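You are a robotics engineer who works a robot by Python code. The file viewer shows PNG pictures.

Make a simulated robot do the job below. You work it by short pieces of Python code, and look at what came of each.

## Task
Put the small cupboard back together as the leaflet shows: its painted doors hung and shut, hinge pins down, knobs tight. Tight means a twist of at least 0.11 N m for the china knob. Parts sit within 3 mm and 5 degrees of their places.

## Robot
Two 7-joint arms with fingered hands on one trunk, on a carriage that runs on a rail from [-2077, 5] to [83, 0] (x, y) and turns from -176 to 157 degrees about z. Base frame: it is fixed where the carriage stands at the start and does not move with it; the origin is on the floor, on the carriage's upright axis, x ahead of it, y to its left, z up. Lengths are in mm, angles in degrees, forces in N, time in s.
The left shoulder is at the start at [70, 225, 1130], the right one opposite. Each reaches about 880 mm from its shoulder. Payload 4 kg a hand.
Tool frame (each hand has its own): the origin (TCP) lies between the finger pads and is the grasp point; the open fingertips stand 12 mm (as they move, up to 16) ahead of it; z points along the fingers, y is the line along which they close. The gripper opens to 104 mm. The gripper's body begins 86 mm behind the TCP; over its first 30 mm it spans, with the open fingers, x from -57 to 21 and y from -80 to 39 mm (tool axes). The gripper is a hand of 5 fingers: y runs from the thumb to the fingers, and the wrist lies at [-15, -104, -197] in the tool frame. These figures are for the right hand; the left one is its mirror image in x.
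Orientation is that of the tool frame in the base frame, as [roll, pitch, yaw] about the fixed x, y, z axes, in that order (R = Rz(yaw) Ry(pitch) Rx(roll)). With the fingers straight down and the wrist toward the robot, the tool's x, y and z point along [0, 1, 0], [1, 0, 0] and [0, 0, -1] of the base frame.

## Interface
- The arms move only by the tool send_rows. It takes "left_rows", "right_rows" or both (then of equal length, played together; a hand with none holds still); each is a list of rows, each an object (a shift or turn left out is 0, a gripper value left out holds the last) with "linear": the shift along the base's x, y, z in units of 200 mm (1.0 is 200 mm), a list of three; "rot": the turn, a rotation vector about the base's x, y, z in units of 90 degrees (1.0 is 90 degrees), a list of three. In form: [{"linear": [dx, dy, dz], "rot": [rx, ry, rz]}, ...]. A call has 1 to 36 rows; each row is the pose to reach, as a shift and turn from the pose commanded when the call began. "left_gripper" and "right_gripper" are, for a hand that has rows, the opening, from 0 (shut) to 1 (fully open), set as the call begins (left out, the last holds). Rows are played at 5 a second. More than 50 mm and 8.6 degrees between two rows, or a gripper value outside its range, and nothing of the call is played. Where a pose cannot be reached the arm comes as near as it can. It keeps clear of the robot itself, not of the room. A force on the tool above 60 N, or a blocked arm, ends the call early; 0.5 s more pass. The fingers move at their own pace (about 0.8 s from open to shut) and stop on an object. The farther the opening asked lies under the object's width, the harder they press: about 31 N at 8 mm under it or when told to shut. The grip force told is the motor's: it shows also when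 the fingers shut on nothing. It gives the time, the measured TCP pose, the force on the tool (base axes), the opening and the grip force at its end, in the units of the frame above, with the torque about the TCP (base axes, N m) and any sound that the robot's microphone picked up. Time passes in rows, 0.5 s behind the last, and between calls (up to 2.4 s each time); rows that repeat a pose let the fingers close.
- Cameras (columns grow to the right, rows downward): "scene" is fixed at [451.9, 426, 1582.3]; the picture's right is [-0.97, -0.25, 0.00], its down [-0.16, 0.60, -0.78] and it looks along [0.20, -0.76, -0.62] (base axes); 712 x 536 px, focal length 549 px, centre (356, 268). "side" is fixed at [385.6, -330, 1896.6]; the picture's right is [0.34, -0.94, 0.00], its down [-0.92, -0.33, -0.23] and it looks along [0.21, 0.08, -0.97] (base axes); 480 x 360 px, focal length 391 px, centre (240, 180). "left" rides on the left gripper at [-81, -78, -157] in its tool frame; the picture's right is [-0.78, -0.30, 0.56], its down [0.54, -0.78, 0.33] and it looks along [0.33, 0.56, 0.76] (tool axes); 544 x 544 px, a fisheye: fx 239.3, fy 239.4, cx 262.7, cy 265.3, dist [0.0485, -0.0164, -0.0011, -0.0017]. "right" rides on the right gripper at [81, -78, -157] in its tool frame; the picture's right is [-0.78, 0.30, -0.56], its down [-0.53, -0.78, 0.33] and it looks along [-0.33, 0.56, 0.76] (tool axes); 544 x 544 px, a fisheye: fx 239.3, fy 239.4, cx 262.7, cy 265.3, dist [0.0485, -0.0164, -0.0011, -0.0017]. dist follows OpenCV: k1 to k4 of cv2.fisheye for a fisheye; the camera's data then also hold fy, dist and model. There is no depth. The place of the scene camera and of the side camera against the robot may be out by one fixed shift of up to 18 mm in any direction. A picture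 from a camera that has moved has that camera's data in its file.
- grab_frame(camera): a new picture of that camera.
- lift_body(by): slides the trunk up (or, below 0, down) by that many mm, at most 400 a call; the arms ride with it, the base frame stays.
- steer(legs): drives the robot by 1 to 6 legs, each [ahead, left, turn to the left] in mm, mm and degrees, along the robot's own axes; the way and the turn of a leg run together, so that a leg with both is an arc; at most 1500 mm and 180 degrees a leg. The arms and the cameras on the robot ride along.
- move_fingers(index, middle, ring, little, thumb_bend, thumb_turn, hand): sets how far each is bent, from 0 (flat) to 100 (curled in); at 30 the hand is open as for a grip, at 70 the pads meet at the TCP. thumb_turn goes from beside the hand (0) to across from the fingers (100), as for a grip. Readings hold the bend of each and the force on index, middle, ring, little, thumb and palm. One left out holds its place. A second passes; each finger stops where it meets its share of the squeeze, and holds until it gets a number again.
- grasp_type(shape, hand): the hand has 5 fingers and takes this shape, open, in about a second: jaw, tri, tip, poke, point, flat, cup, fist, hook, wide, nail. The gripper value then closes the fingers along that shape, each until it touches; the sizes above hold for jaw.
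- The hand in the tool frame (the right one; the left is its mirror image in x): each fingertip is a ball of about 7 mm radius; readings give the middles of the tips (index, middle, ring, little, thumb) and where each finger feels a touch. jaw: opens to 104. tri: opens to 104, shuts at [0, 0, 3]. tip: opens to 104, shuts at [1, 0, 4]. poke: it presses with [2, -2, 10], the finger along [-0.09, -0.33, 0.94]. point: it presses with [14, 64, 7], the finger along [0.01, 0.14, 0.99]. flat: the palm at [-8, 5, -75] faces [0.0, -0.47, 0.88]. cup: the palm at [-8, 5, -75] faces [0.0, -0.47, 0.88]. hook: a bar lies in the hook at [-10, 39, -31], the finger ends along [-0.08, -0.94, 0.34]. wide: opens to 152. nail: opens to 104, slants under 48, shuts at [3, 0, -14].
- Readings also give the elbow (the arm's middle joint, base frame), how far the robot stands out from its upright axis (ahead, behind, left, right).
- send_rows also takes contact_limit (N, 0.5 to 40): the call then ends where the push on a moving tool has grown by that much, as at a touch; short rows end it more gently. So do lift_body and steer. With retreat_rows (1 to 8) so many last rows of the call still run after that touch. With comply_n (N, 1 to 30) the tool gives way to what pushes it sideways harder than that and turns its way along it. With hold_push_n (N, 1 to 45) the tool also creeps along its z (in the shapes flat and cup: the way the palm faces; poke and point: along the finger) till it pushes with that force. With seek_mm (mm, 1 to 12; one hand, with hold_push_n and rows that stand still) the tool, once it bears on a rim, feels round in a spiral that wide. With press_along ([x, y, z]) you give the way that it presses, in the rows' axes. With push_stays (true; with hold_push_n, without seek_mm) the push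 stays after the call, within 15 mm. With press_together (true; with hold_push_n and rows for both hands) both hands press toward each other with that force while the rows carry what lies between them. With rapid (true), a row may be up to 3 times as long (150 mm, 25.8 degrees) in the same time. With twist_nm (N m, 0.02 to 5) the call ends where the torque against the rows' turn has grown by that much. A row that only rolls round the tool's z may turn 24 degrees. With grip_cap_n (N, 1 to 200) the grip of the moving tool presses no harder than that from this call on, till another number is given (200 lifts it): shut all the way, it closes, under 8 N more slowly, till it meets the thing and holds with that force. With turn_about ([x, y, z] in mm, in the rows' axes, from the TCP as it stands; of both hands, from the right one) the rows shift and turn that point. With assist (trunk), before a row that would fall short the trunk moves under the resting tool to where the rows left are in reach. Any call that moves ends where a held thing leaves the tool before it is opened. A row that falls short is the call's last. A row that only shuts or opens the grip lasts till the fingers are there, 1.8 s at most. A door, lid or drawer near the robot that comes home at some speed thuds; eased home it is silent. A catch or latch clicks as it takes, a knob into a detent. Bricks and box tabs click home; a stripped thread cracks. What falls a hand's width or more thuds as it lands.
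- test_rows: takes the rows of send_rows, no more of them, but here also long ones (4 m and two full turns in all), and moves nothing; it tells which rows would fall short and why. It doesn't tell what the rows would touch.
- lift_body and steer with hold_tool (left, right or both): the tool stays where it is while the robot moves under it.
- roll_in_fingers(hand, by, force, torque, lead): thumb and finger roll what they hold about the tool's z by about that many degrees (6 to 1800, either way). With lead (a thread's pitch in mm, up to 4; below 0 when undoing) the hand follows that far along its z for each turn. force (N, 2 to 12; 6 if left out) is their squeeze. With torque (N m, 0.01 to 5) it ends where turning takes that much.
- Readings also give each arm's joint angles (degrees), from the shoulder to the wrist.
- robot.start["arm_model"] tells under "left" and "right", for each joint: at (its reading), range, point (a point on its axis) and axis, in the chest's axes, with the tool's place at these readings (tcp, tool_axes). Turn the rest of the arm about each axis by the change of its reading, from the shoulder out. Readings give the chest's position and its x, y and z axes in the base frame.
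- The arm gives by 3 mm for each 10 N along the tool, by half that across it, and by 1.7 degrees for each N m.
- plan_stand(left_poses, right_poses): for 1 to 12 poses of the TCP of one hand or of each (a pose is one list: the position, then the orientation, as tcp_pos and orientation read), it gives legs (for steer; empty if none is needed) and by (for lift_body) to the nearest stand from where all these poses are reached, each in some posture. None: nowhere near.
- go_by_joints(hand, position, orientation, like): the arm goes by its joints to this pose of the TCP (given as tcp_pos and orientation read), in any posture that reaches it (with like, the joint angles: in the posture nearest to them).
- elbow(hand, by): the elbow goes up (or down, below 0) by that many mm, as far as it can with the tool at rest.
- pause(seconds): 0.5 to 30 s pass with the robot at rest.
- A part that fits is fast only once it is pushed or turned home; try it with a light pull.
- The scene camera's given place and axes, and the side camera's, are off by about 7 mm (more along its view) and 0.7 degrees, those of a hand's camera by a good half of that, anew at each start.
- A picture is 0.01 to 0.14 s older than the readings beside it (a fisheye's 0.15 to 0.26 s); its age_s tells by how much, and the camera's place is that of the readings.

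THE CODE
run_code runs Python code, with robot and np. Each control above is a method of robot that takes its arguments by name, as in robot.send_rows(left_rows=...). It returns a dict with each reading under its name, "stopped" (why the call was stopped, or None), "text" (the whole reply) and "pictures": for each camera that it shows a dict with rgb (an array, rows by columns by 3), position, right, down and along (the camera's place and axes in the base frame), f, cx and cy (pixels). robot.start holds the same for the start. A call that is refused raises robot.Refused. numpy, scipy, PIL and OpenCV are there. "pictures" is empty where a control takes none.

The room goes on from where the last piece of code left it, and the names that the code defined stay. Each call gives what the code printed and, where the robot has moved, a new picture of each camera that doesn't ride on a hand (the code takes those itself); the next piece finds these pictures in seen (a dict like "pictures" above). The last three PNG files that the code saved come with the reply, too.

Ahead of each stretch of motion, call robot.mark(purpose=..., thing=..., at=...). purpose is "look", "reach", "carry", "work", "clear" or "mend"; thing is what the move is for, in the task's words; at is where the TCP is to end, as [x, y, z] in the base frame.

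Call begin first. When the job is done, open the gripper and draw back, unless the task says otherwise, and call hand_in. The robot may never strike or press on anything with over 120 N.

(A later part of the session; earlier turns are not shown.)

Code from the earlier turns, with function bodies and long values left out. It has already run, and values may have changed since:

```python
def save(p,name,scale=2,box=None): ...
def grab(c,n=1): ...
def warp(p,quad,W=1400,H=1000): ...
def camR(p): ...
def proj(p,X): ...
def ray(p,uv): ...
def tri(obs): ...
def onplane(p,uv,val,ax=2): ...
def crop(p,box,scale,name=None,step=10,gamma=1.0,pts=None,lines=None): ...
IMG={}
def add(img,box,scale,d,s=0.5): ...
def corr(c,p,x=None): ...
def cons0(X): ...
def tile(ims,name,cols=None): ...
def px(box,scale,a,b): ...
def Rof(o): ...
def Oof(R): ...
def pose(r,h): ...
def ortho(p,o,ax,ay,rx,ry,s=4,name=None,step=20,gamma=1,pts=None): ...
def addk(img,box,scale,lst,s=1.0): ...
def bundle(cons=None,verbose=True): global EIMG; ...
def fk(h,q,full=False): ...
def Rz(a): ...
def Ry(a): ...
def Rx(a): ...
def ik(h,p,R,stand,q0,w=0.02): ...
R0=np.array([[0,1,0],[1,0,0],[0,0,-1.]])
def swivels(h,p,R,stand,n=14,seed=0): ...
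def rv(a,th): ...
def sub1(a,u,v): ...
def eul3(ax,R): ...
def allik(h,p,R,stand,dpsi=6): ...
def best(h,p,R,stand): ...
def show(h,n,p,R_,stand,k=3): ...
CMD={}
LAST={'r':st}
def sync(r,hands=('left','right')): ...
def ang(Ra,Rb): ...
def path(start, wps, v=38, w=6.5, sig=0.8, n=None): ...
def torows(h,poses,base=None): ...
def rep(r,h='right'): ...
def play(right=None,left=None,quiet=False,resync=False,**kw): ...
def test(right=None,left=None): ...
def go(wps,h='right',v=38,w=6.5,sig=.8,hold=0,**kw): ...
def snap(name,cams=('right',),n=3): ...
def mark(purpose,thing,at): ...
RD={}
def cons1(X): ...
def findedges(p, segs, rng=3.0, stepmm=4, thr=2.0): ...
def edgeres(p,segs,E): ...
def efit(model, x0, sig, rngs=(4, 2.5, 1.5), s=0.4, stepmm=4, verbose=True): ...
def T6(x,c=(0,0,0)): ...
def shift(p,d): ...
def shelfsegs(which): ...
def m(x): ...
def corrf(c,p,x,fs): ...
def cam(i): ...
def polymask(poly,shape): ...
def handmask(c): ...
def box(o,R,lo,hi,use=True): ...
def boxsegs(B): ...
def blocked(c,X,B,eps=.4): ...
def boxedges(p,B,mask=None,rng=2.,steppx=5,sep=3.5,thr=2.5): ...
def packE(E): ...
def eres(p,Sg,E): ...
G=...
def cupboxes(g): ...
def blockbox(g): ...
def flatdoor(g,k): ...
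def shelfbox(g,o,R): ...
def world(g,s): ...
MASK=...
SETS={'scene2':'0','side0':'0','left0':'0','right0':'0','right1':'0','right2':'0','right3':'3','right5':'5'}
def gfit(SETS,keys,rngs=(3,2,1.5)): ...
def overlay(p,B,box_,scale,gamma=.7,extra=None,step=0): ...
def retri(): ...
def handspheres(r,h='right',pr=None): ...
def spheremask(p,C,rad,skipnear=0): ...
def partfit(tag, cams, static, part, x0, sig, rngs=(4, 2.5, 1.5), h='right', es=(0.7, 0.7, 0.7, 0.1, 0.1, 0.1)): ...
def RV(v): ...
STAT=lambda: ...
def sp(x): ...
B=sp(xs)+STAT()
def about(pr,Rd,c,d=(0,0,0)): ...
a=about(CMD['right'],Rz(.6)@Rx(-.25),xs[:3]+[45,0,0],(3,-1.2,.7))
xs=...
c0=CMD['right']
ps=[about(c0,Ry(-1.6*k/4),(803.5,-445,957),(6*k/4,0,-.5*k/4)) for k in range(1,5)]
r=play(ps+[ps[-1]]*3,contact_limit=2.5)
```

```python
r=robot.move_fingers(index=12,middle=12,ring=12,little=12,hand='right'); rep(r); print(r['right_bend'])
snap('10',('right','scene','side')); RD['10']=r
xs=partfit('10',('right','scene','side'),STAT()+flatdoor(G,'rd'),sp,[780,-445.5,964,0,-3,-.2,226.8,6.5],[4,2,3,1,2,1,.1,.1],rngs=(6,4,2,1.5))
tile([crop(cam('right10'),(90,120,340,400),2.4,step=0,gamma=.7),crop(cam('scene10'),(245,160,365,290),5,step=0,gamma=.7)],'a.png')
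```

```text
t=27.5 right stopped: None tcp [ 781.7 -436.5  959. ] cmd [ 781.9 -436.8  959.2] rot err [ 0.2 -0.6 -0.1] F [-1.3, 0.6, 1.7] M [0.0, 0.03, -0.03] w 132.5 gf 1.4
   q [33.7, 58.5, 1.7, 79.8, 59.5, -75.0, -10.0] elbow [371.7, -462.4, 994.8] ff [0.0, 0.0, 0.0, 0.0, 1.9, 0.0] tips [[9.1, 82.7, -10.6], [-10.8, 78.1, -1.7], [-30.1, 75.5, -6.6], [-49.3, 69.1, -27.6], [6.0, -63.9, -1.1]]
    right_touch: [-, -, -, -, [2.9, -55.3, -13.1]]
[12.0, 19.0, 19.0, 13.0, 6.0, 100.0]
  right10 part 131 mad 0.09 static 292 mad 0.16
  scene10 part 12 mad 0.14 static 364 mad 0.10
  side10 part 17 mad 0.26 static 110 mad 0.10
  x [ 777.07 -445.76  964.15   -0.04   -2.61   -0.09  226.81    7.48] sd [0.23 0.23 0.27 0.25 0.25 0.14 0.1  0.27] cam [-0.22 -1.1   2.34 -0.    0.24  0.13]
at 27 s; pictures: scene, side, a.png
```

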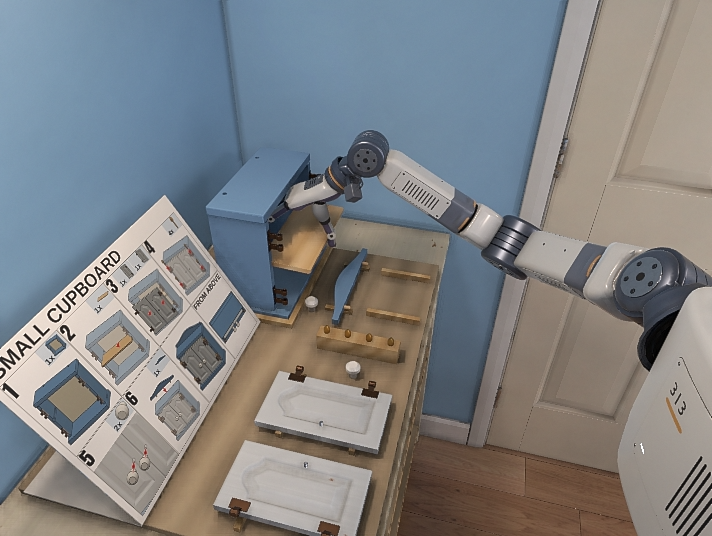

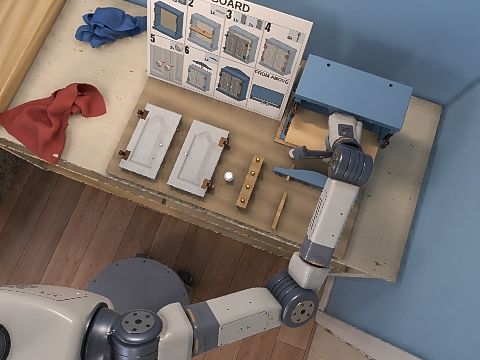

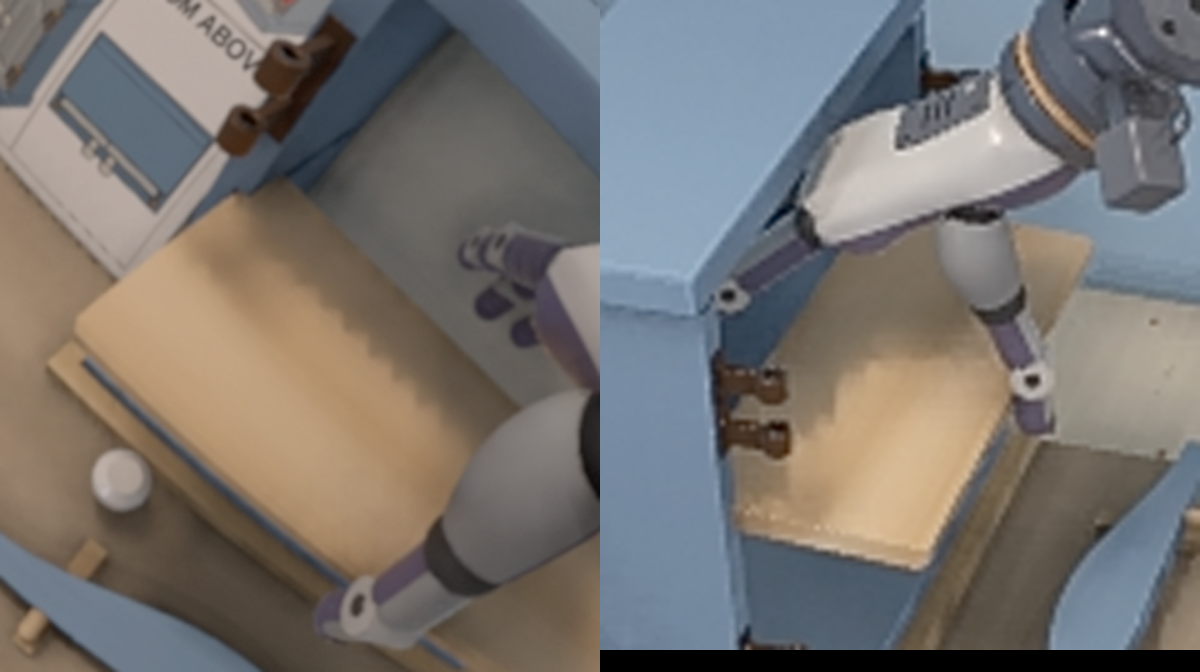

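```python
r=robot.move_fingers(index=3,middle=3,ring=3,little=3,hand='right'); print(r['right_fingertips'])
r=robot.move_fingers(thumb_bend=70,hand='right'); rep(r); print(r['right_bend'])
snap('11',('right','scene','side')); RD['11']=r
tile([crop(cam('right11'),(90,120,340,400),2.4,step=0,gamma=.7),crop(cam('scene11'),(245,160,365,290),5,step=0,gamma=.7)],'a.png')
```

```text
[[11.1, 92.4, -20.3], [-10.7, 100.5, -15.3], [-31.9, 93.4, -19.1], [-52.8, 75.0, -34.8], [4.8, -66.0, -1.2]]
t=29.7 right stopped: None tcp [ 781.1 -438.1  960.8] cmd [ 781.9 -436.8  959.2] rot err [ 0.3 -0.3 -0.1] F [-6.3, -1.9, 3.0] M [0.01, 0.1, 0.01] w 143.7 gf 3.4
   q [33.9, 58.6, 1.7, 79.8, 59.6, -75.4, -10.0] elbow [373.1, -466.0, 994.1] ff [0.1, 0.1, 0.0, 0.0, 7.2, 0.0] tips [[11.1, 92.4, -20.3], [-11.4, 102.3, -15.1], [-31.9, 93.4, -19.1], [-52.1, 75.0, -34.2], [5.4, -64.5, -2.0]]
    right_touch: [-, -, -, -, [2.5, -52.4, -9.8]]
[3.0, 3.0, 3.0, 3.0, 23.0, 100.0]
at 30 s; pictures: scene, side, a.png
```

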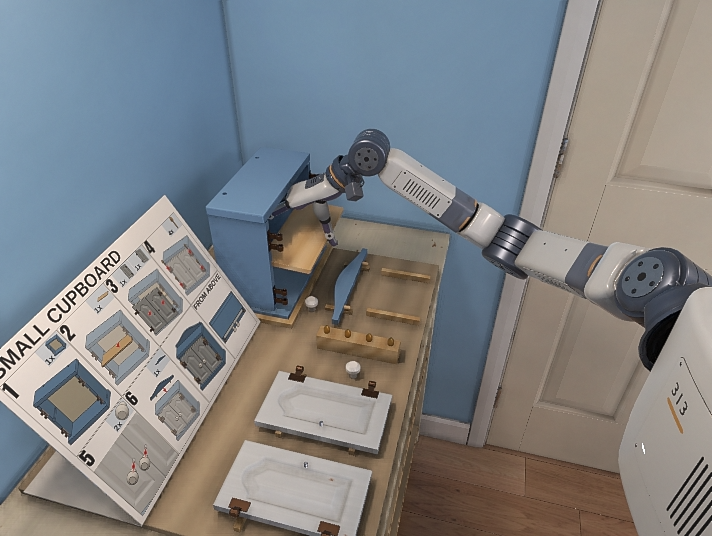

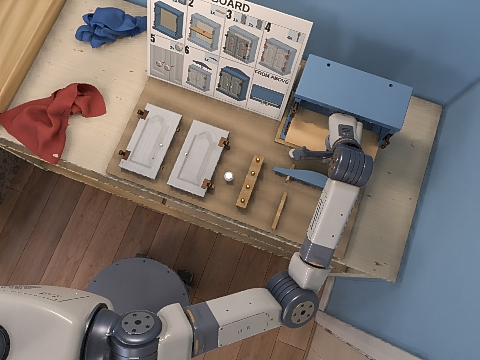

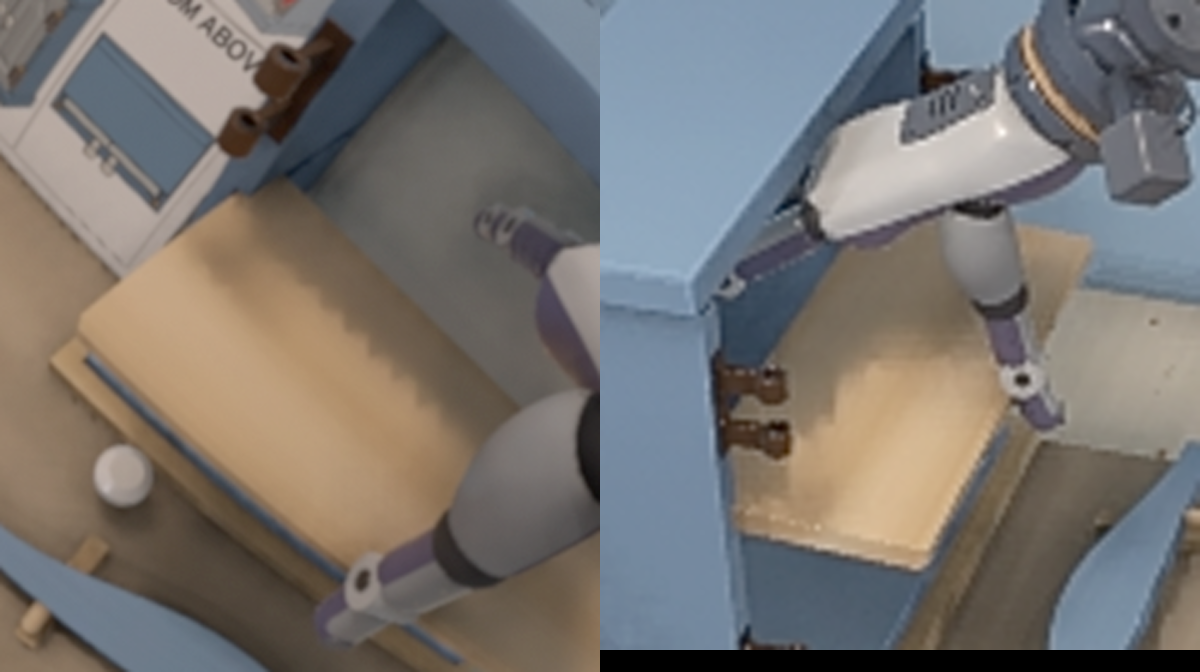

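```python
c0=CMD['right']
r=go([(c0[0]+[-9,-3,4],c0[1])],v=2.5,hold=3)
print(r['right_bend'])
snap('12',('right','scene','side')); RD['12']=r
tile([crop(cam('right12'),(90,120,340,400),2.4,step=0,gamma=.7),crop(cam('scene12'),(245,160,365,290),5,step=0,gamma=.7)],'a.png')
```

```text
t=31.8 right stopped: None tcp [ 771.7 -439.   963.6] cmd [ 772.9 -439.8  963.2] rot err [ 0.3 -0.4 -0.1] F [-4.0, -0.8, 1.0] M [0.02, 0.04, -0.01] w 132.4 gf 1.8
   q [31.5, 59.6, 3.6, 81.6, 60.5, -75.6, -9.4] elbow [364.3, -470.3, 992.8] ff [0.1, 0.1, 0.1, 0.0, 3.8, 0.1] tips [[11.1, 92.4, -20.3], [-11.4, 102.3, -15.1], [-31.9, 93.4, -19.1], [-52.1, 75.0, -34.2], [5.3, -51.8, 3.2]]
    right_touch: [-, -, -, -, [3.8, -41.4, -8.7]] | right joints allow a turn about the tool's z of: [100.0, -80.0]
[3.0, 3.0, 3.0, 3.0, 32.0, 99.0]
at 32 s; pictures: scene, side, a.png
```

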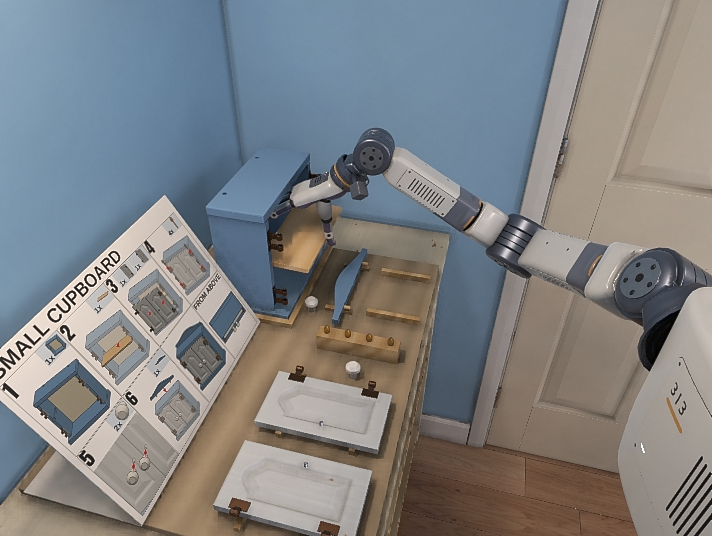

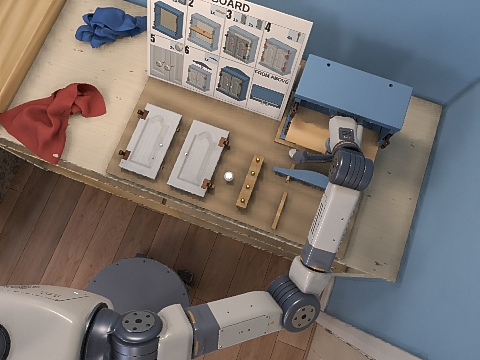

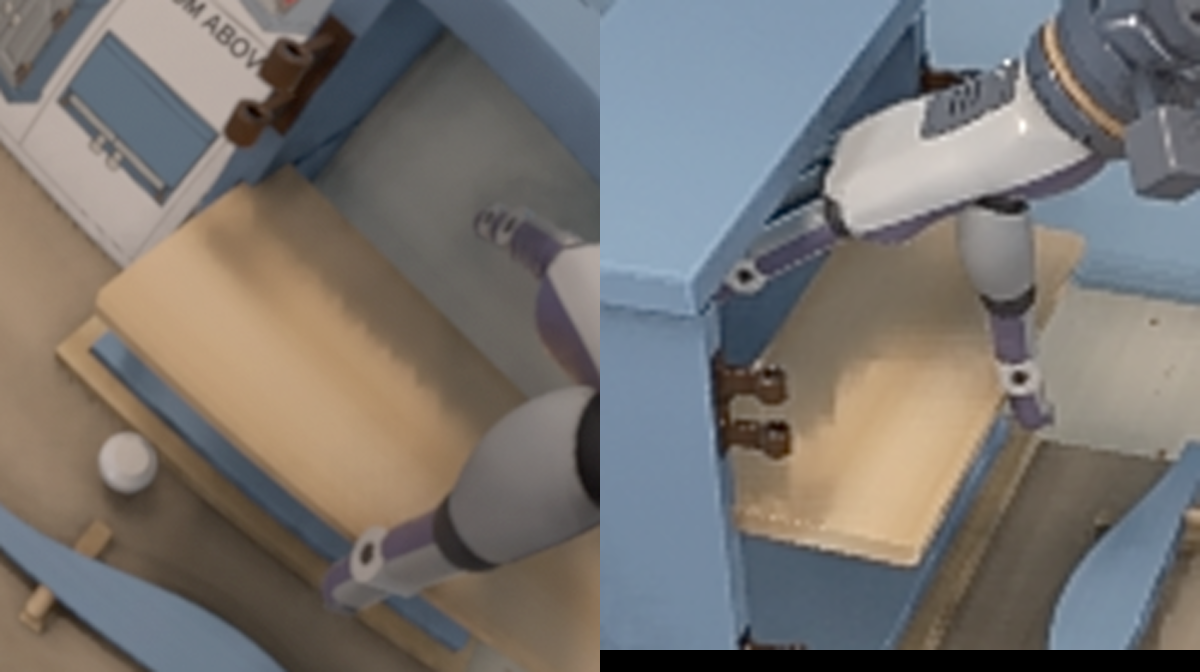

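```python
RP=Rz(3)@Ry(-35)@R0
ballP=lambda x,z:np.array([x,-445.3,z])-RP@[0,-8,3]
go([(CMD['right'][0]+[-12,-1,1],Rz(10)@Ry(-11)@R0,8,4),(ballP(719,956),RP,12,5)],quiet=True)
r=robot.move_fingers(index=46,middle=46,ring=46,little=46,thumb_bend=70,hand='right'); rep(r); print(r['right_bend'])
snap('13',('right','scene','side')); RD['13']=r
xs=partfit('13',('right','scene','side'),STAT()+flatdoor(G,'rd'),sp,[781,-445.5,964,0,-2.3,-.2,226.8,7.5],[4,2,3,1,2,1,.1,.1],rngs=(6,4,2,1.5))
p,R=pose(r,'right'); print('thumb',p+R@r['right_fingertips'][4])
tile([crop(cam('right13'),(90,150,340,430),2.4,step=0,gamma=.7),crop(cam('scene13'),(245,160,385,290),5,step=0,gamma=.7)],'a.png')
```

```text
t=35.2 right stopped: None tcp [ 724.4 -445.8  962.3] cmd [ 723.8 -445.   963. ] rot err [-0.2 -0.4  0.3] F [0.1, 0.6, 0.5] M [-0.01, 0.03, 0.02] w 69.6 gf 0.1
   q [-1.9, 43.2, 36.8, 106.5, 52.3, -52.9, -7.3] elbow [257.0, -437.7, 889.8] ff [0.0, 0.0, 0.1, 0.1, 0.1, 0.1] tips [[6.7, 60.7, 0.3], [-12.5, 62.2, 7.6], [-27.3, 55.9, 0.8], [-46.5, 56.4, -17.1], [7.1, -24.3, 6.6]]
[31.0, 27.0, 32.0, 32.0, 35.0, 96.0]
  right13 part 95 mad 0.11 static 211 mad 0.36
  scene13 part 13 mad 0.20 static 407 mad 0.10
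  side13 part 34 mad 0.11 static 109 mad 0.10
  x [ 781.39 -445.17  968.13   -0.78   -0.93   -0.65  226.78    5.95] sd [0.31 0.45 0.32 0.19 0.19 0.31 0.11 0.14] cam [ 4.52 -4.84  5.29  0.63  1.32  0.8 ]
thumb [ 708.04 -439.7   942.82]
at 35 s; pictures: scene, side, a.png
```

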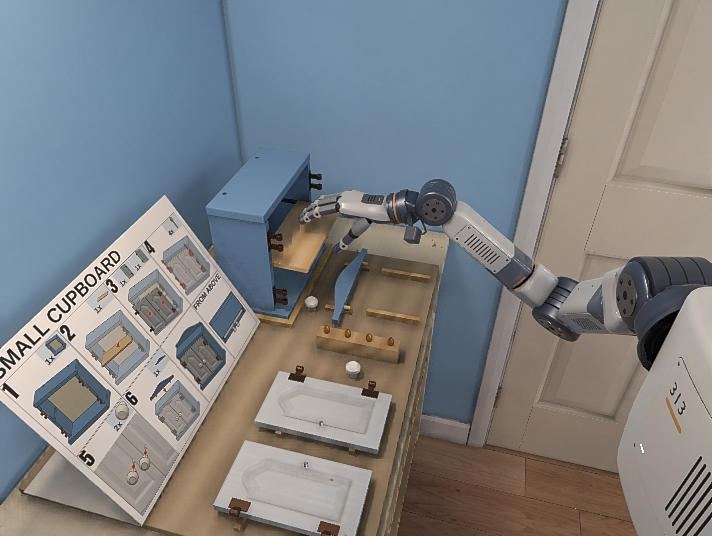

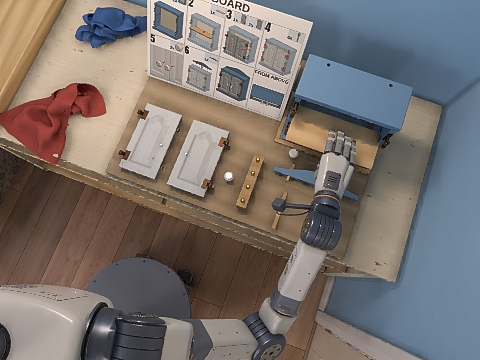

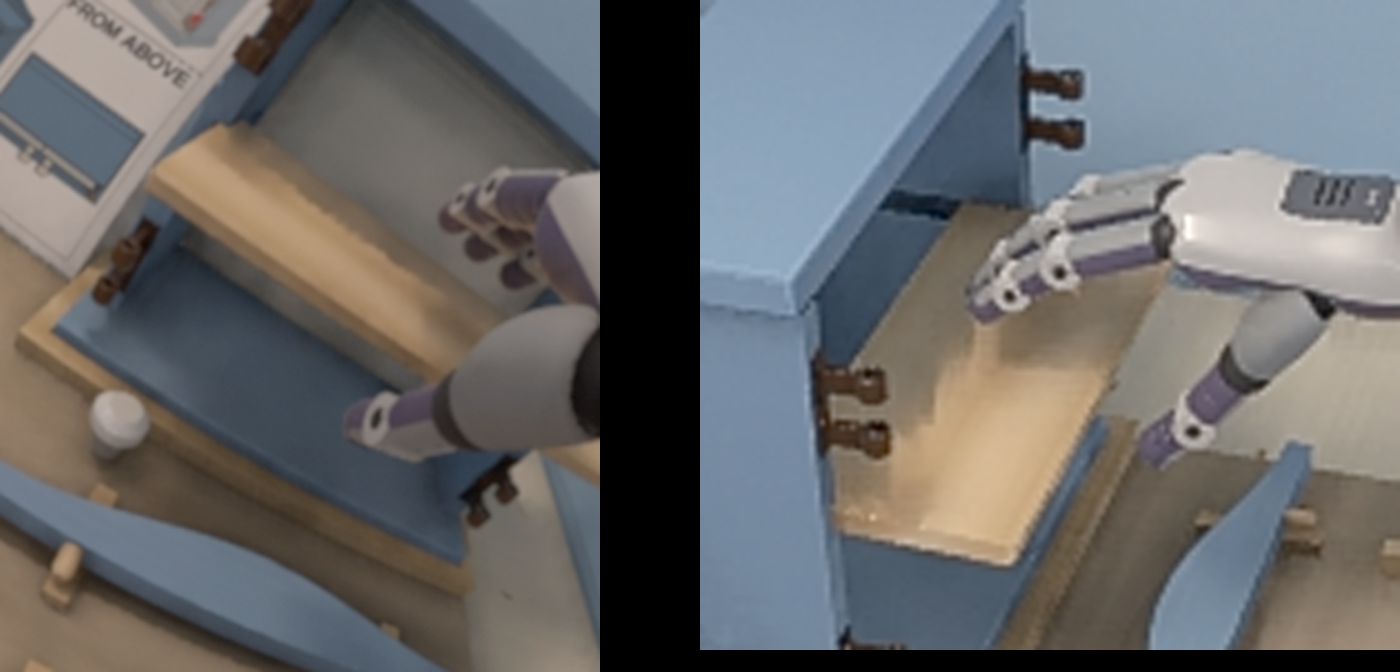

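```python
def now():
    r=robot.grab_frame(camera='side'); LAST['r']=r; return r
r=now(); rep(r); print(r['right_bend'])
snap('13',('right','scene','side')); RD['13']=r; EIMG.pop('right13',None)
p,R=pose(r,'right'); print('thumb',p+R@r['right_fingertips'][4])
xs=partfit('13',('right','scene','side'),STAT()+flatdoor(G,'rd'),sp,[788,-445.5,964.5,0,-1.8,-.2,226.8,7.5],[4,1,1,.3,1,1,.1,.1],rngs=(4,2,1.5))
B=sp(xs)+STAT()
tile([overlay(cam('right13'),B,(90,120,370,430),2.4),overlay(cam('scene13'),B,(245,160,385,290),5)],'a.png')
```

```text
Traceback (most recent call last):
  File "code39", line 4, in <module>
    r=now(); rep(r); print(r['right_bend'])
             ~~~^^^
  File "code14", line 31, in rep
    p,R=pose(r,h); e=np.degrees(Rot.from_matrix(R@CMD[h][1].T).as_rotvec())
        ~~~~^^^^^
  File "code9", line 4, in pose
    def pose(r,h): return np.array(r[h+'_tcp_pos'],float),Rof(r[h+'_orientation'])
                                   ~^^^^^^^^^^^^^^
KeyError: 'right_tcp_pos'
at 35 s; pictures: none, as the robot has not moved
```

```python
def now(s=.5):
    r=robot.pause(seconds=s); LAST['r']=r; return r
r=now(); rep(r); print(r['right_bend'])
snap('13',('right','scene','side')); RD['13']=r; EIMG.pop('right13',None)
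p,R=pose(r,'right'); print('thumb',p+R@r['right_fingertips'][4])
xs=partfit('13',('right','scene','side'),STAT()+flatdoor(G,'rd'),sp,[788,-445.5,964.5,0,-1.8,-.2,226.8,7.5],[4,1,1,.3,1,1,.1,.1],rngs=(4,2,1.5))
B=sp(xs)+STAT()
tile([overlay(cam('right13'),B,(90,120,370,430),2.4),overlay(cam('scene13'),B,(245,160,385,290),5)],'a.png')
```

```text
t=35.7 right stopped: None tcp [ 724.4 -445.8  962.2] cmd [ 723.8 -445.   963. ] rot err [-0.2 -0.4  0.3] F [0.2, -0.3, 0.0] M [-0.03, -0.04, -0.01] w 38.4 gf 0.1
   q [-1.9, 43.2, 36.8, 106.5, 52.3, -52.9, -7.3] elbow [257.0, -437.7, 889.8] ff [0.0, 0.0, 0.0, 0.0, 0.0, 0.1] tips [[6.3, 40.9, 4.1], [-11.8, 52.1, 9.2], [-28.0, 45.2, 1.8], [-41.7, 41.0, -12.2], [8.1, -11.6, 3.1]]
[44.0, 34.0, 41.0, 45.0, 72.0, 96.0]
thumb [ 716.29 -438.19  952.93]
  right13 part 84 mad 0.10 static 214 mad 0.35
  scene13 part 13 mad 0.20 static 406 mad 0.10
  side13 part 34 mad 0.10 static 109 mad 0.10
  x [ 781.48 -445.22  967.9    -0.67   -0.96   -0.56  226.78    5.89] sd [0.32 0.4  0.34 0.2  0.2  0.32 0.11 0.14] cam [ 4.26 -4.6   5.23  0.58  1.25  0.76]
at 36 s; pictures: scene, side, a.png
```

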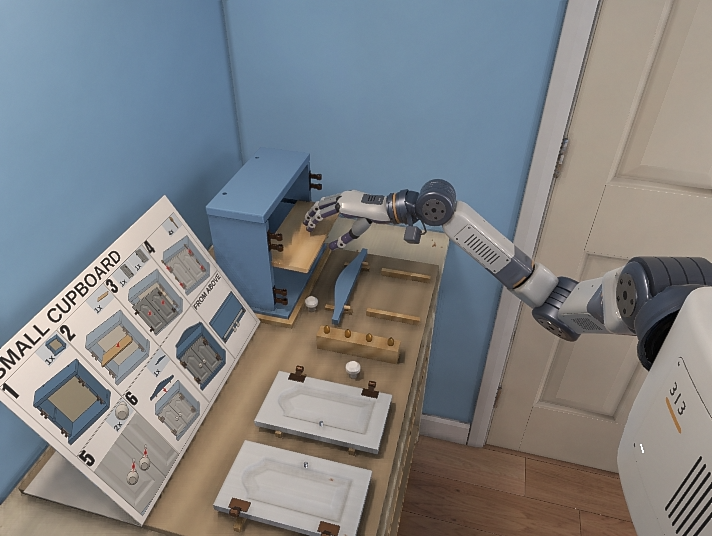

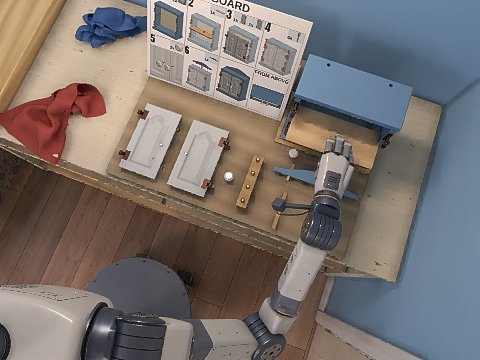

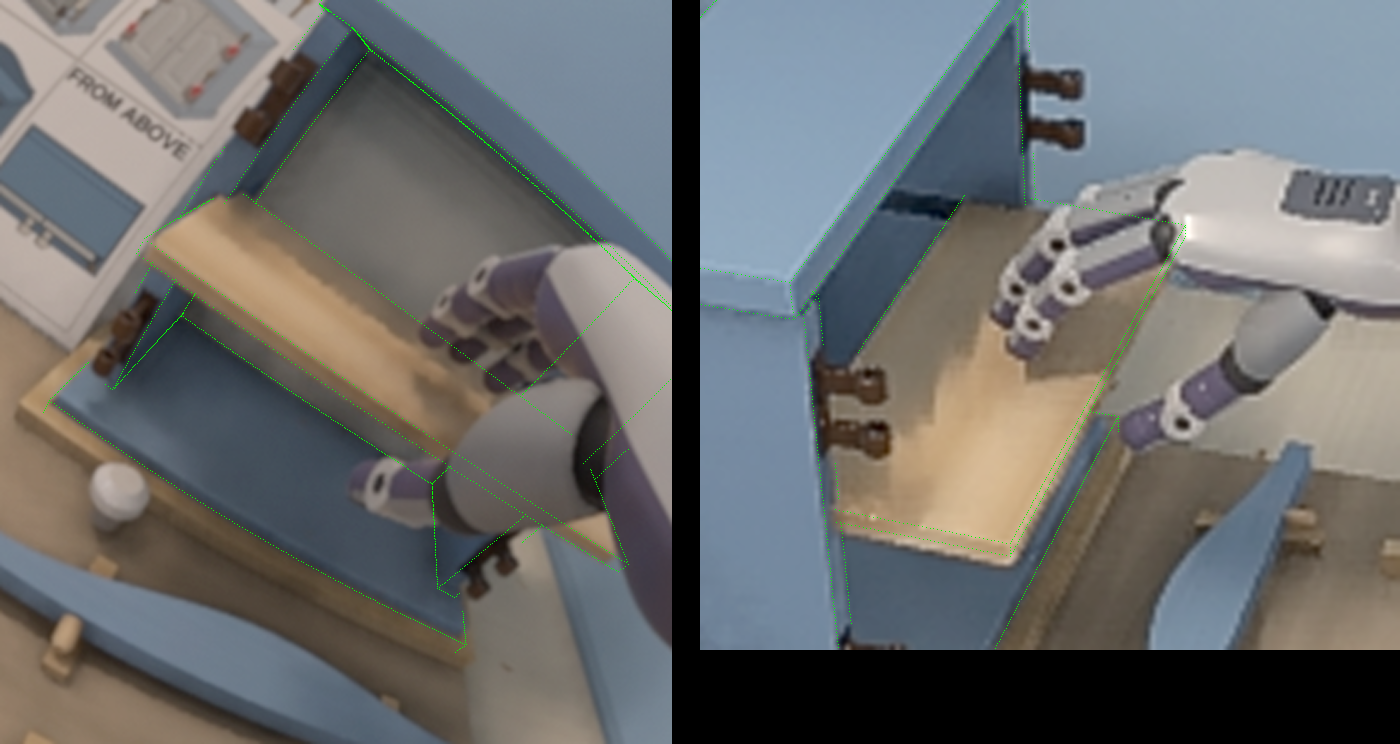

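```python
def dif(a,b,box_,s):
    A=IMG[a][1]['rgb'].astype(float);B_=IMG[b][1]['rgb'].astype(float)
    return crop(dict(rgb=np.clip(128+3*(B_-A*B_.mean()/A.mean()),0,255).astype(np.uint8)),box_,s,step=0)
tile([dif('scene2','scene13',(195,140,345,335),4),dif('side0','side13',(265,45,420,180),4)],'a.png')
print(IMG['right13'][1]['position'],p+R@[81,-78,-157],IMG['right13'][1]['along'],R@[-.33,.56,.76])
```

```text
[ 564.4 -371.8 1044.7] [ 565.45 -373.54 1044.71] [ 0.91 -0.28 -0.3 ] [ 0.91 -0.28 -0.29]
at 36 s; pictures: a.png
```

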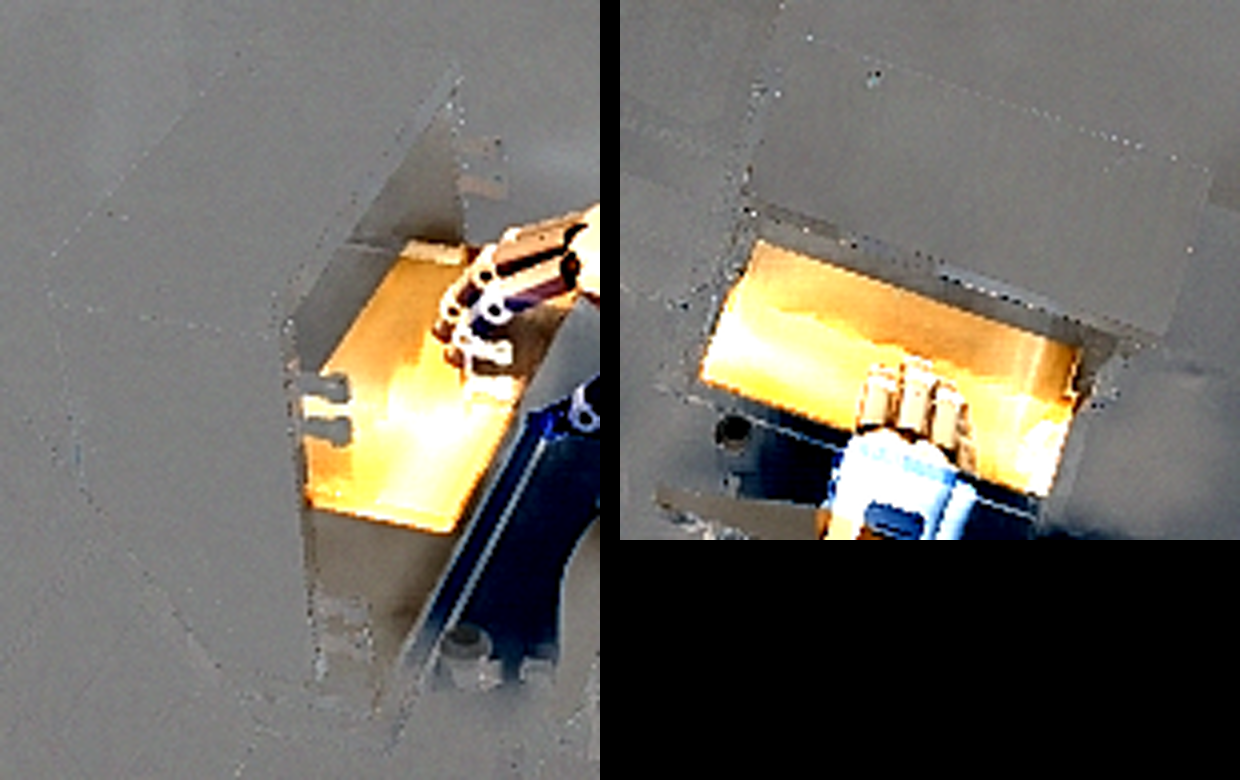

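```python
RP=Rz(1)@Ry(-42)@R0; tb=np.array([8.1,-11.6,3.1])
ballP=lambda x,z:np.array([x,-445.3,z])-RP@tb
mark('work','shelf',ballP(802,960.5))
go([(ballP(723,957),RP,6,4)],quiet=True)
ps=[(ballP(x,z),RP) for x,z in [(726,957),(730,957.8),(734,958.6),(739,959.3)]+[(x,960) for x in np.arange(744,800,5)]+[(802,960.3),(804,960.3),(806,960.3),(808,960.3)]]
r=play(ps,contact_limit=6)
p,R=pose(r,'right'); print('thumb',p+R@r['right_fingertips'][4])
snap('14',('right','scene','side')); RD['14']=r
tile([crop(cam('right14'),(90,120,370,430),2.2,step=0,gamma=.7),crop(cam('scene14'),(245,160,385,290),5,step=0,gamma=.7)],'a.png')
```

```text
t=41.3 right stopped: None tcp [ 815.1 -452.9  969.1] cmd [ 814.7 -453.3  970.4] rot err [ 0.1 -0.7 -0. ] F [-2.6, -1.2, -3.7] M [-0.02, 0.02, 0.02] w 29.5 gf 2.5
   q [14.0, 43.3, 24.0, 90.3, 48.8, -40.8, -11.4] elbow [321.8, -421.7, 898.8] ff [0.0, 0.0, 0.0, 0.0, 4.5, 0.1] tips [[5.3, 38.3, 3.9], [-11.4, 38.0, 4.0], [-27.9, 38.9, 0.1], [-42.0, 39.9, -11.6], [2.6, -6.6, 1.0]]
    right_touch: [-, -, -, -, [1.9, -0.2, 0.0]] | right joints allow a turn about the tool's z of: [230.0, -160.0]
thumb [ 810.88 -450.36  963.89]
at 41 s; pictures: scene, side, a.png
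```

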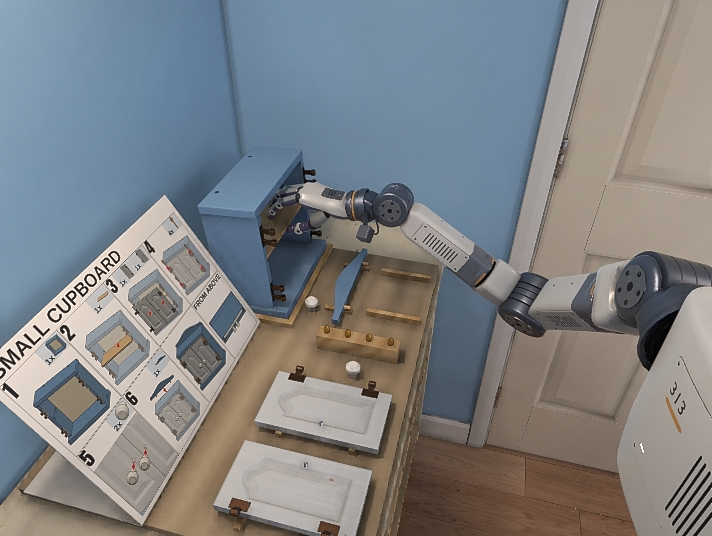

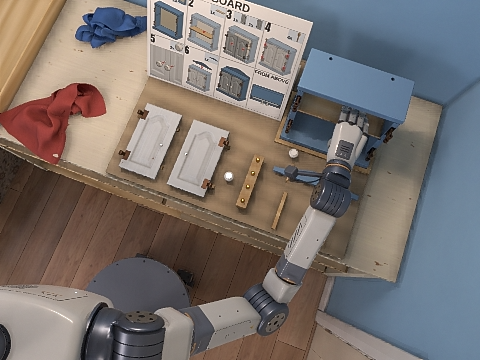

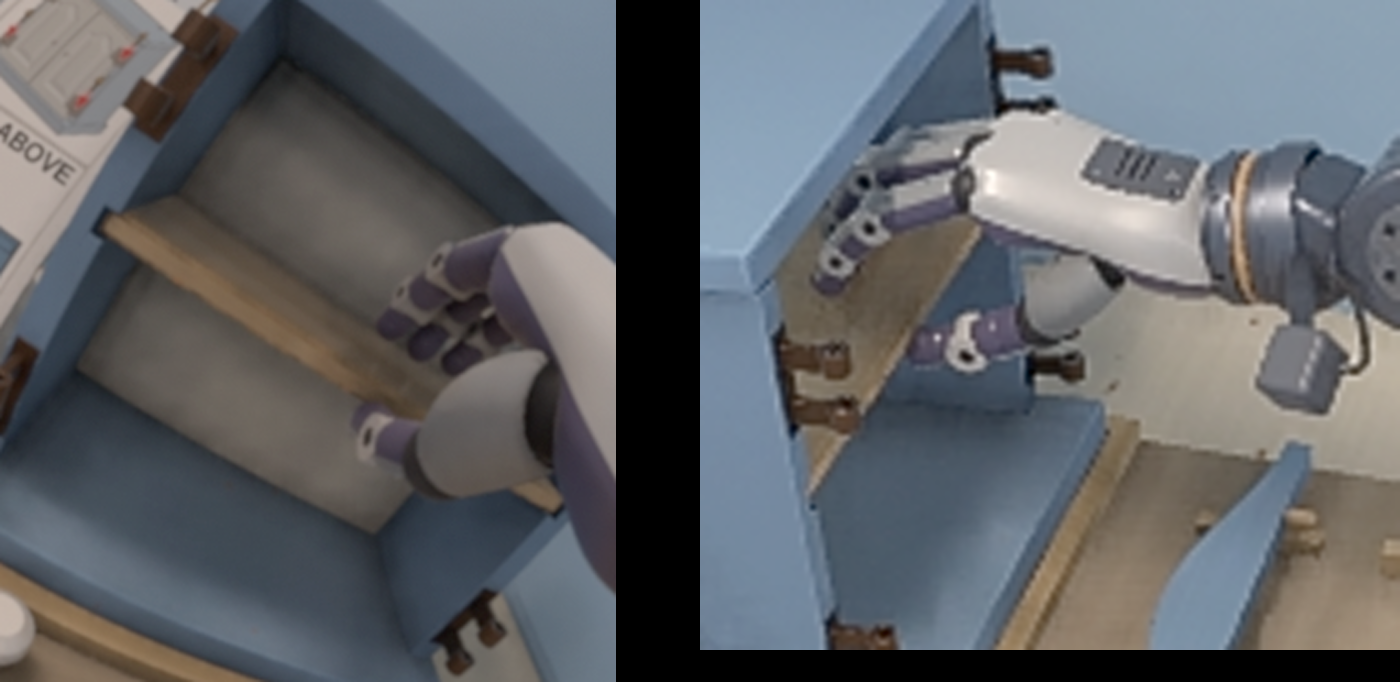

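```python
c0=CMD['right']
mark('mend','cupboard',c0[0]+[-20,0,-6])
ps=[(c0[0]+[-14*t,0,-6*t],RP) for t in np.linspace(0,1,13)[1:]]+[(c0[0]+[-17,0,-6],RP),(c0[0]+[-22,0,-6],RP)]
r=play(ps+[ps[-1]])
snap('15',('right','scene','side')); RD['15']=r
tile([dif('scene2','scene15',(195,140,345,335),4),dif('side0','side15',(265,45,420,180),4)],'b.png')
tile([crop(cam('right15'),(90,120,370,430),2.2,step=0,gamma=.7),crop(cam('scene15'),(245,160,385,290),5,step=0,gamma=.7)],'a.png')
```

```text
t=44.8 right stopped: None tcp [ 792.8 -452.9  963.9] cmd [ 792.7 -453.3  964.4] rot err [ 0.1 -0.7 -0. ] F [0.3, 0.4, -0.1] M [0.0, 0.01, 0.0] w 22.5 gf 0.0
   q [9.0, 42.4, 27.5, 94.6, 49.2, -41.3, -10.7] elbow [301.2, -422.5, 890.7] ff [0.1, 0.1, 0.0, 0.0, 0.0, 0.0] tips [[5.3, 38.3, 3.9], [-11.4, 38.0, 4.0], [-27.9, 38.9, 0.1], [-42.0, 39.9, -11.6], [3.5, 1.8, -1.8]]
    right joints allow a turn about the tool's z of: [240.0, -170.0]
at 45 s; pictures: scene, side, b.png, a.png
```

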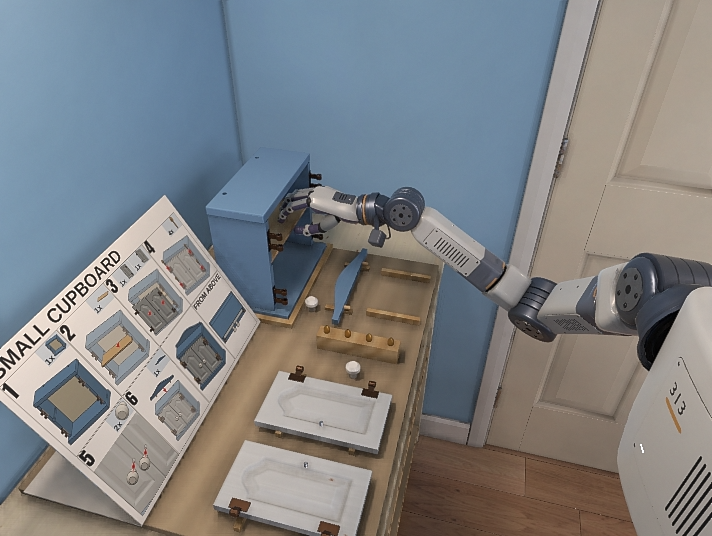

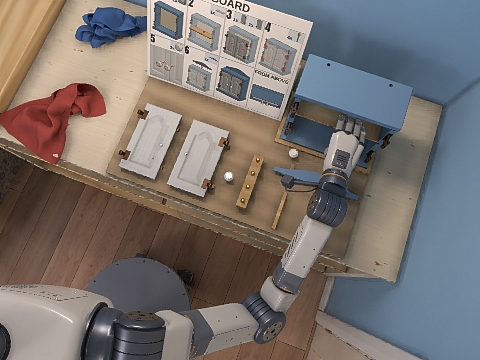

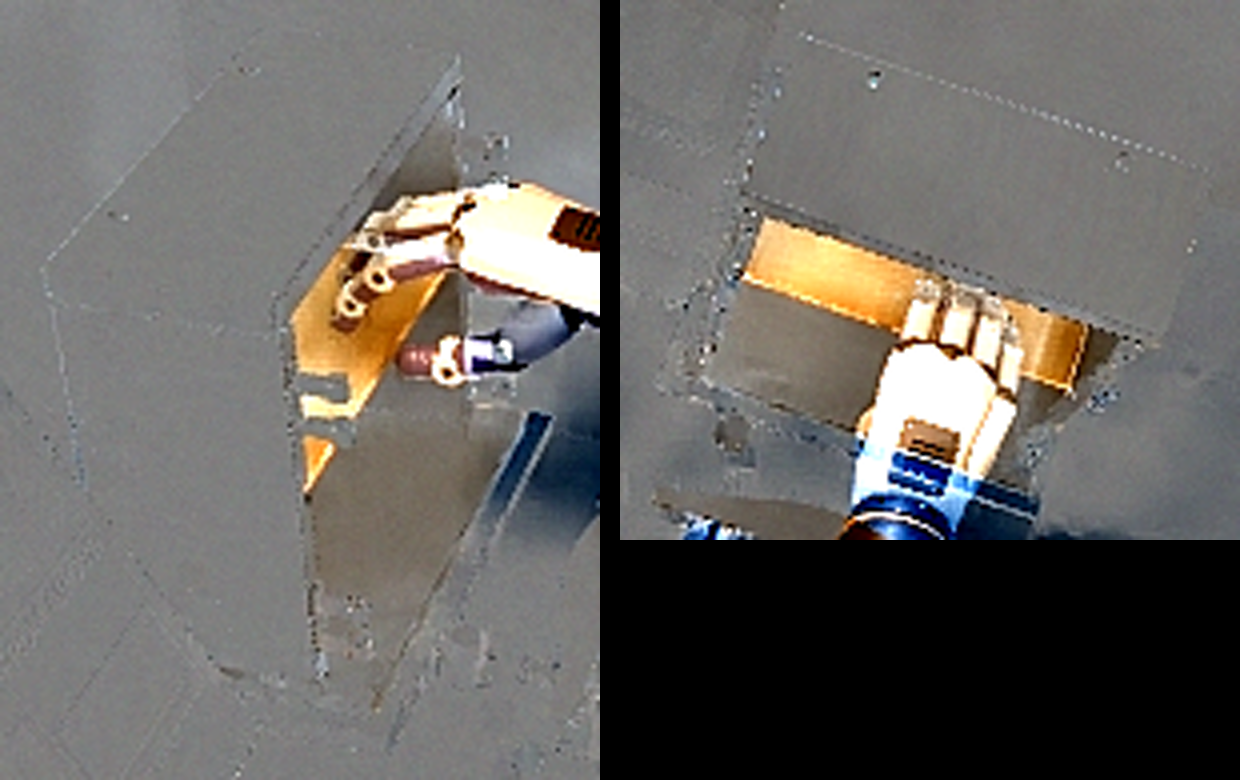

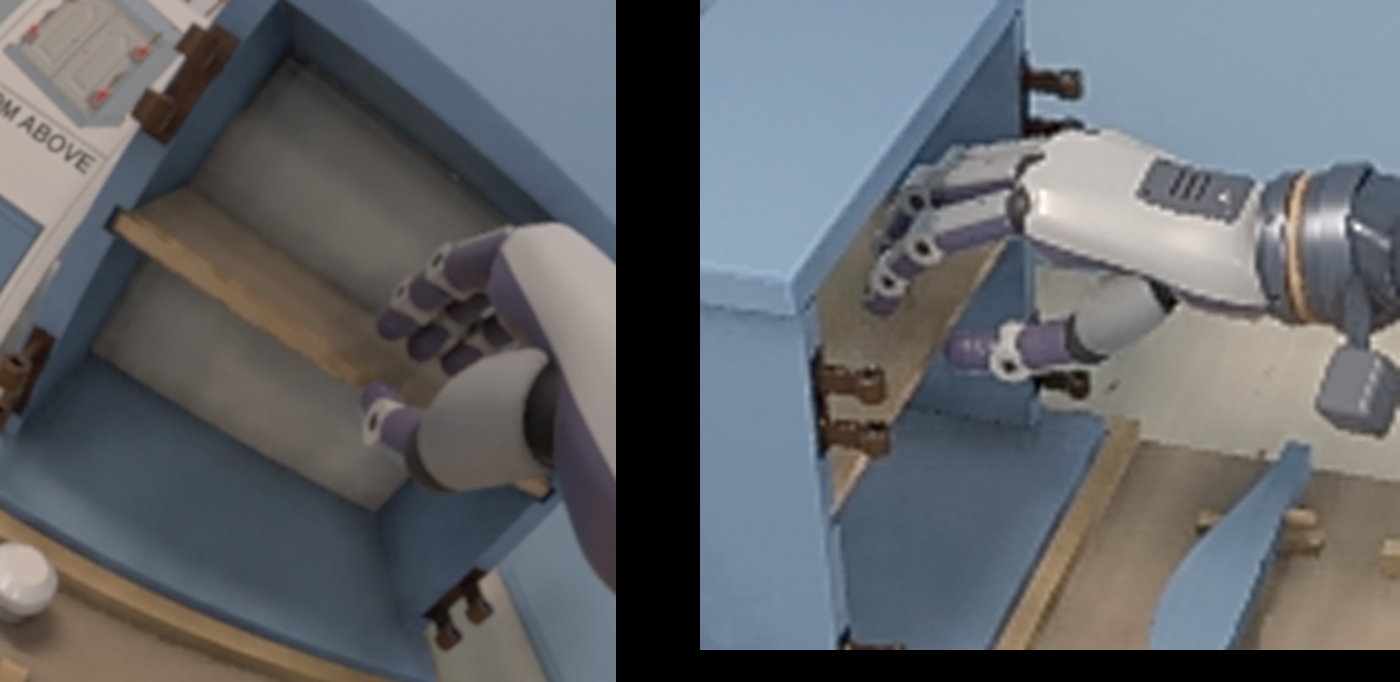

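```python
def cupboxes(g):
    R=Rz(g['psi']);o=np.array([800,g['yc'],0]);b=lambda x0,x1,y0,y1,z0,z1,u=True:box(o,R,(x0-800,y0,z0),(x1-800,y1,z1),u)
    return [b(g['xt0'],g['xt1'],-g['wt']/2,g['wt']/2,g['zu'],g['zt']),b(g['xs0'],g['xt1']-1,g['wi']/2,g['wo']/2,g['zb'],g['zu']),b(g['xs0'],g['xt1']-1,-g['wo']/2,-g['wi']/2,g['zb'],g['zu']),
      b(g['xp0'],g['xt1'],-g['wp']/2,g['wp']/2,g['ztab'],g['zb'],False),b(g['xb'],g['xt1']-1,-g['wi']/2,g['wi']/2,g['zb'],g['zu']),
      b(g['xj0'],g['xj1'],-g['wj']/2,g['wj']/2,g['ztab'],g['zj']),b(g['xj1'],925,g['wj']/2-10,g['wj']/2,g['ztab'],g['zj'],False),b(g['xj1'],925,-g['wj']/2,-g['wj']/2+10,g['ztab'],g['zj'],False)]+[b(776,803,s*114.9-5.5,s*114.9+5.5,z-39,z+4,False) for s in(1,-1) for z in(905,1032.6)]+[box((826,-302,832),Ry(30),(0,0,0),(3,420,305),False)]
G.update(xp0=773,xj0=761.5,xj1=771.5,wj=281,zj=841,xs0=804,zt=1074,zu=1059,sxh=805.5,szh=966,ST=8.5)
def homeshelf(g): return [box((800,g['yc'],0),Rz(g['psi']),(g['sxh']-800,-g['wi']/2,g['szh']-g['ST']),(g['xb']-800,g['wi']/2,g['szh']))]
def world(g,s):
    B=cupboxes(g)+blockbox(g)+flatdoor(g,'ld')+flatdoor(g,'rd')
    if s=='h': return B+homeshelf(g)
    return B+shelfbox(g,(g['sx'+s],g['sy'+s],g['zs']),Rz(g['sp'+s]))
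def hmask(tag,h='right'):
    C,rad=handspheres(RD[tag],h); p=cam(h+tag); m=spheremask(p,C[:-19],rad[:-19])
    m|=polymask([np.array([(700,430),(885,590),(1088,600),(1088,1088),(745,1088),(745,795),(690,700),(640,560),(630,450)])/2],(544,544)); yy,xx=np.mgrid[:544,:544]; m[np.hypot(xx-262.7,yy-265.3)>266]=1; return m
MASK['right15']=hmask('15'); MASK['scene15']=spheremask(cam('scene15'),*handspheres(RD['15']))
SETS.update(right15='h',scene15='h')
Es=gfit(SETS,[k for k in G if k not in('xp0','wp')],rngs=(4,2.5,1.5))
overlay(cam('right15'),world(G,'h'),(60,70,400,450),3).save('a.png')
ortho(cam('right15'),(G['xs0'],0,0),(0,-1,0),(0,0,-1),(300,590),(-1090,-830),3.5,'b.png',gamma=.6,step=20)
```

```text
scene [  1.6  -10.89   7.66  -0.72  -0.31   0.58] f%=0.06
side [ 7.71 -3.82 -7.98  0.26 -0.06  0.33] f%=0.04
left [-0.37  1.98 -8.04  0.32  0.29  0.29] f%=0.11
right [-2.02  1.63 -5.74 -0.05 -0.11 -0.12] f%=-0.33
scene2 286 mad 0.12 
side0 94 mad 0.12 
left0 151 mad 0.16 [-0.03  0.12 -0.11  0.02  0.02  0.02]
right0 152 mad 0.10 [ 0.48 -0.36  0.32  0.01 -0.04  0.06]
right1 113 mad 0.14 [-0.01  1.15  0.16  0.09 -0.06  0.03]
right2 327 mad 0.14 [ 0.04 -0.81 -1.6  -0.02  0.05 -0.07]
right3 367 mad 0.13 [ 0.04  0.03  0.33 -0.03  0.01 -0.07]
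right5 391 mad 0.13 [-0.48 -0.13  0.21 -0.03  0.09  0.01]
right15 316 mad 0.19 [-0.21  0.61 -0.5  -0.   -0.04  0.02]
scene15 265 mad 0.11 
{'yc': -445.14, 'psi': -0.14, 'xt0': 803.88, 'xt1': 913.22, 'wt': 250.86, 'zt': 1075.6, 'zu': 1059.88, 'xs0': 804.3, 'wi': 217.5, 'wo': 244.6, 'zb': 852.9, 'xb': 908.06, 'ztab': 833.12, 'kx0': 546.85, 'kx1': 699.17, 'ky0': -295.31, 'ky1': -267.45, 'kz': 866.54, 'kpsi': 0.14, 'DH': 201.33, 'DW': 108.4, 'DT': 12.27, 'zd': 857.27, 'ldx': 638.21, 'ldy': 21.2, 'ldp': -0.14, 'rdx': 638.19, 'rdy': -123.58, 'rdp': 0.02, 'SL': 229.36, 'SW': 98.46, 'ST': 6.6, 'zs': 854.38, 'sx0': 577.53, 'sy0': -452.62, 'sp0': -0.11, 'sx3': 575.58, 'sy3': -452.56, 'sp3': 0.15, 'sx5': 586.27, 'sy5': -452.15, 'sp5': -1.55, 'xj0': 760.49, 'xj1': 771.22, 'wj': 280.19, 'zj': 845.61, 'sxh': 808.44, 'szh': 966.23}
at 45 s; pictures: a.png, b.png
```

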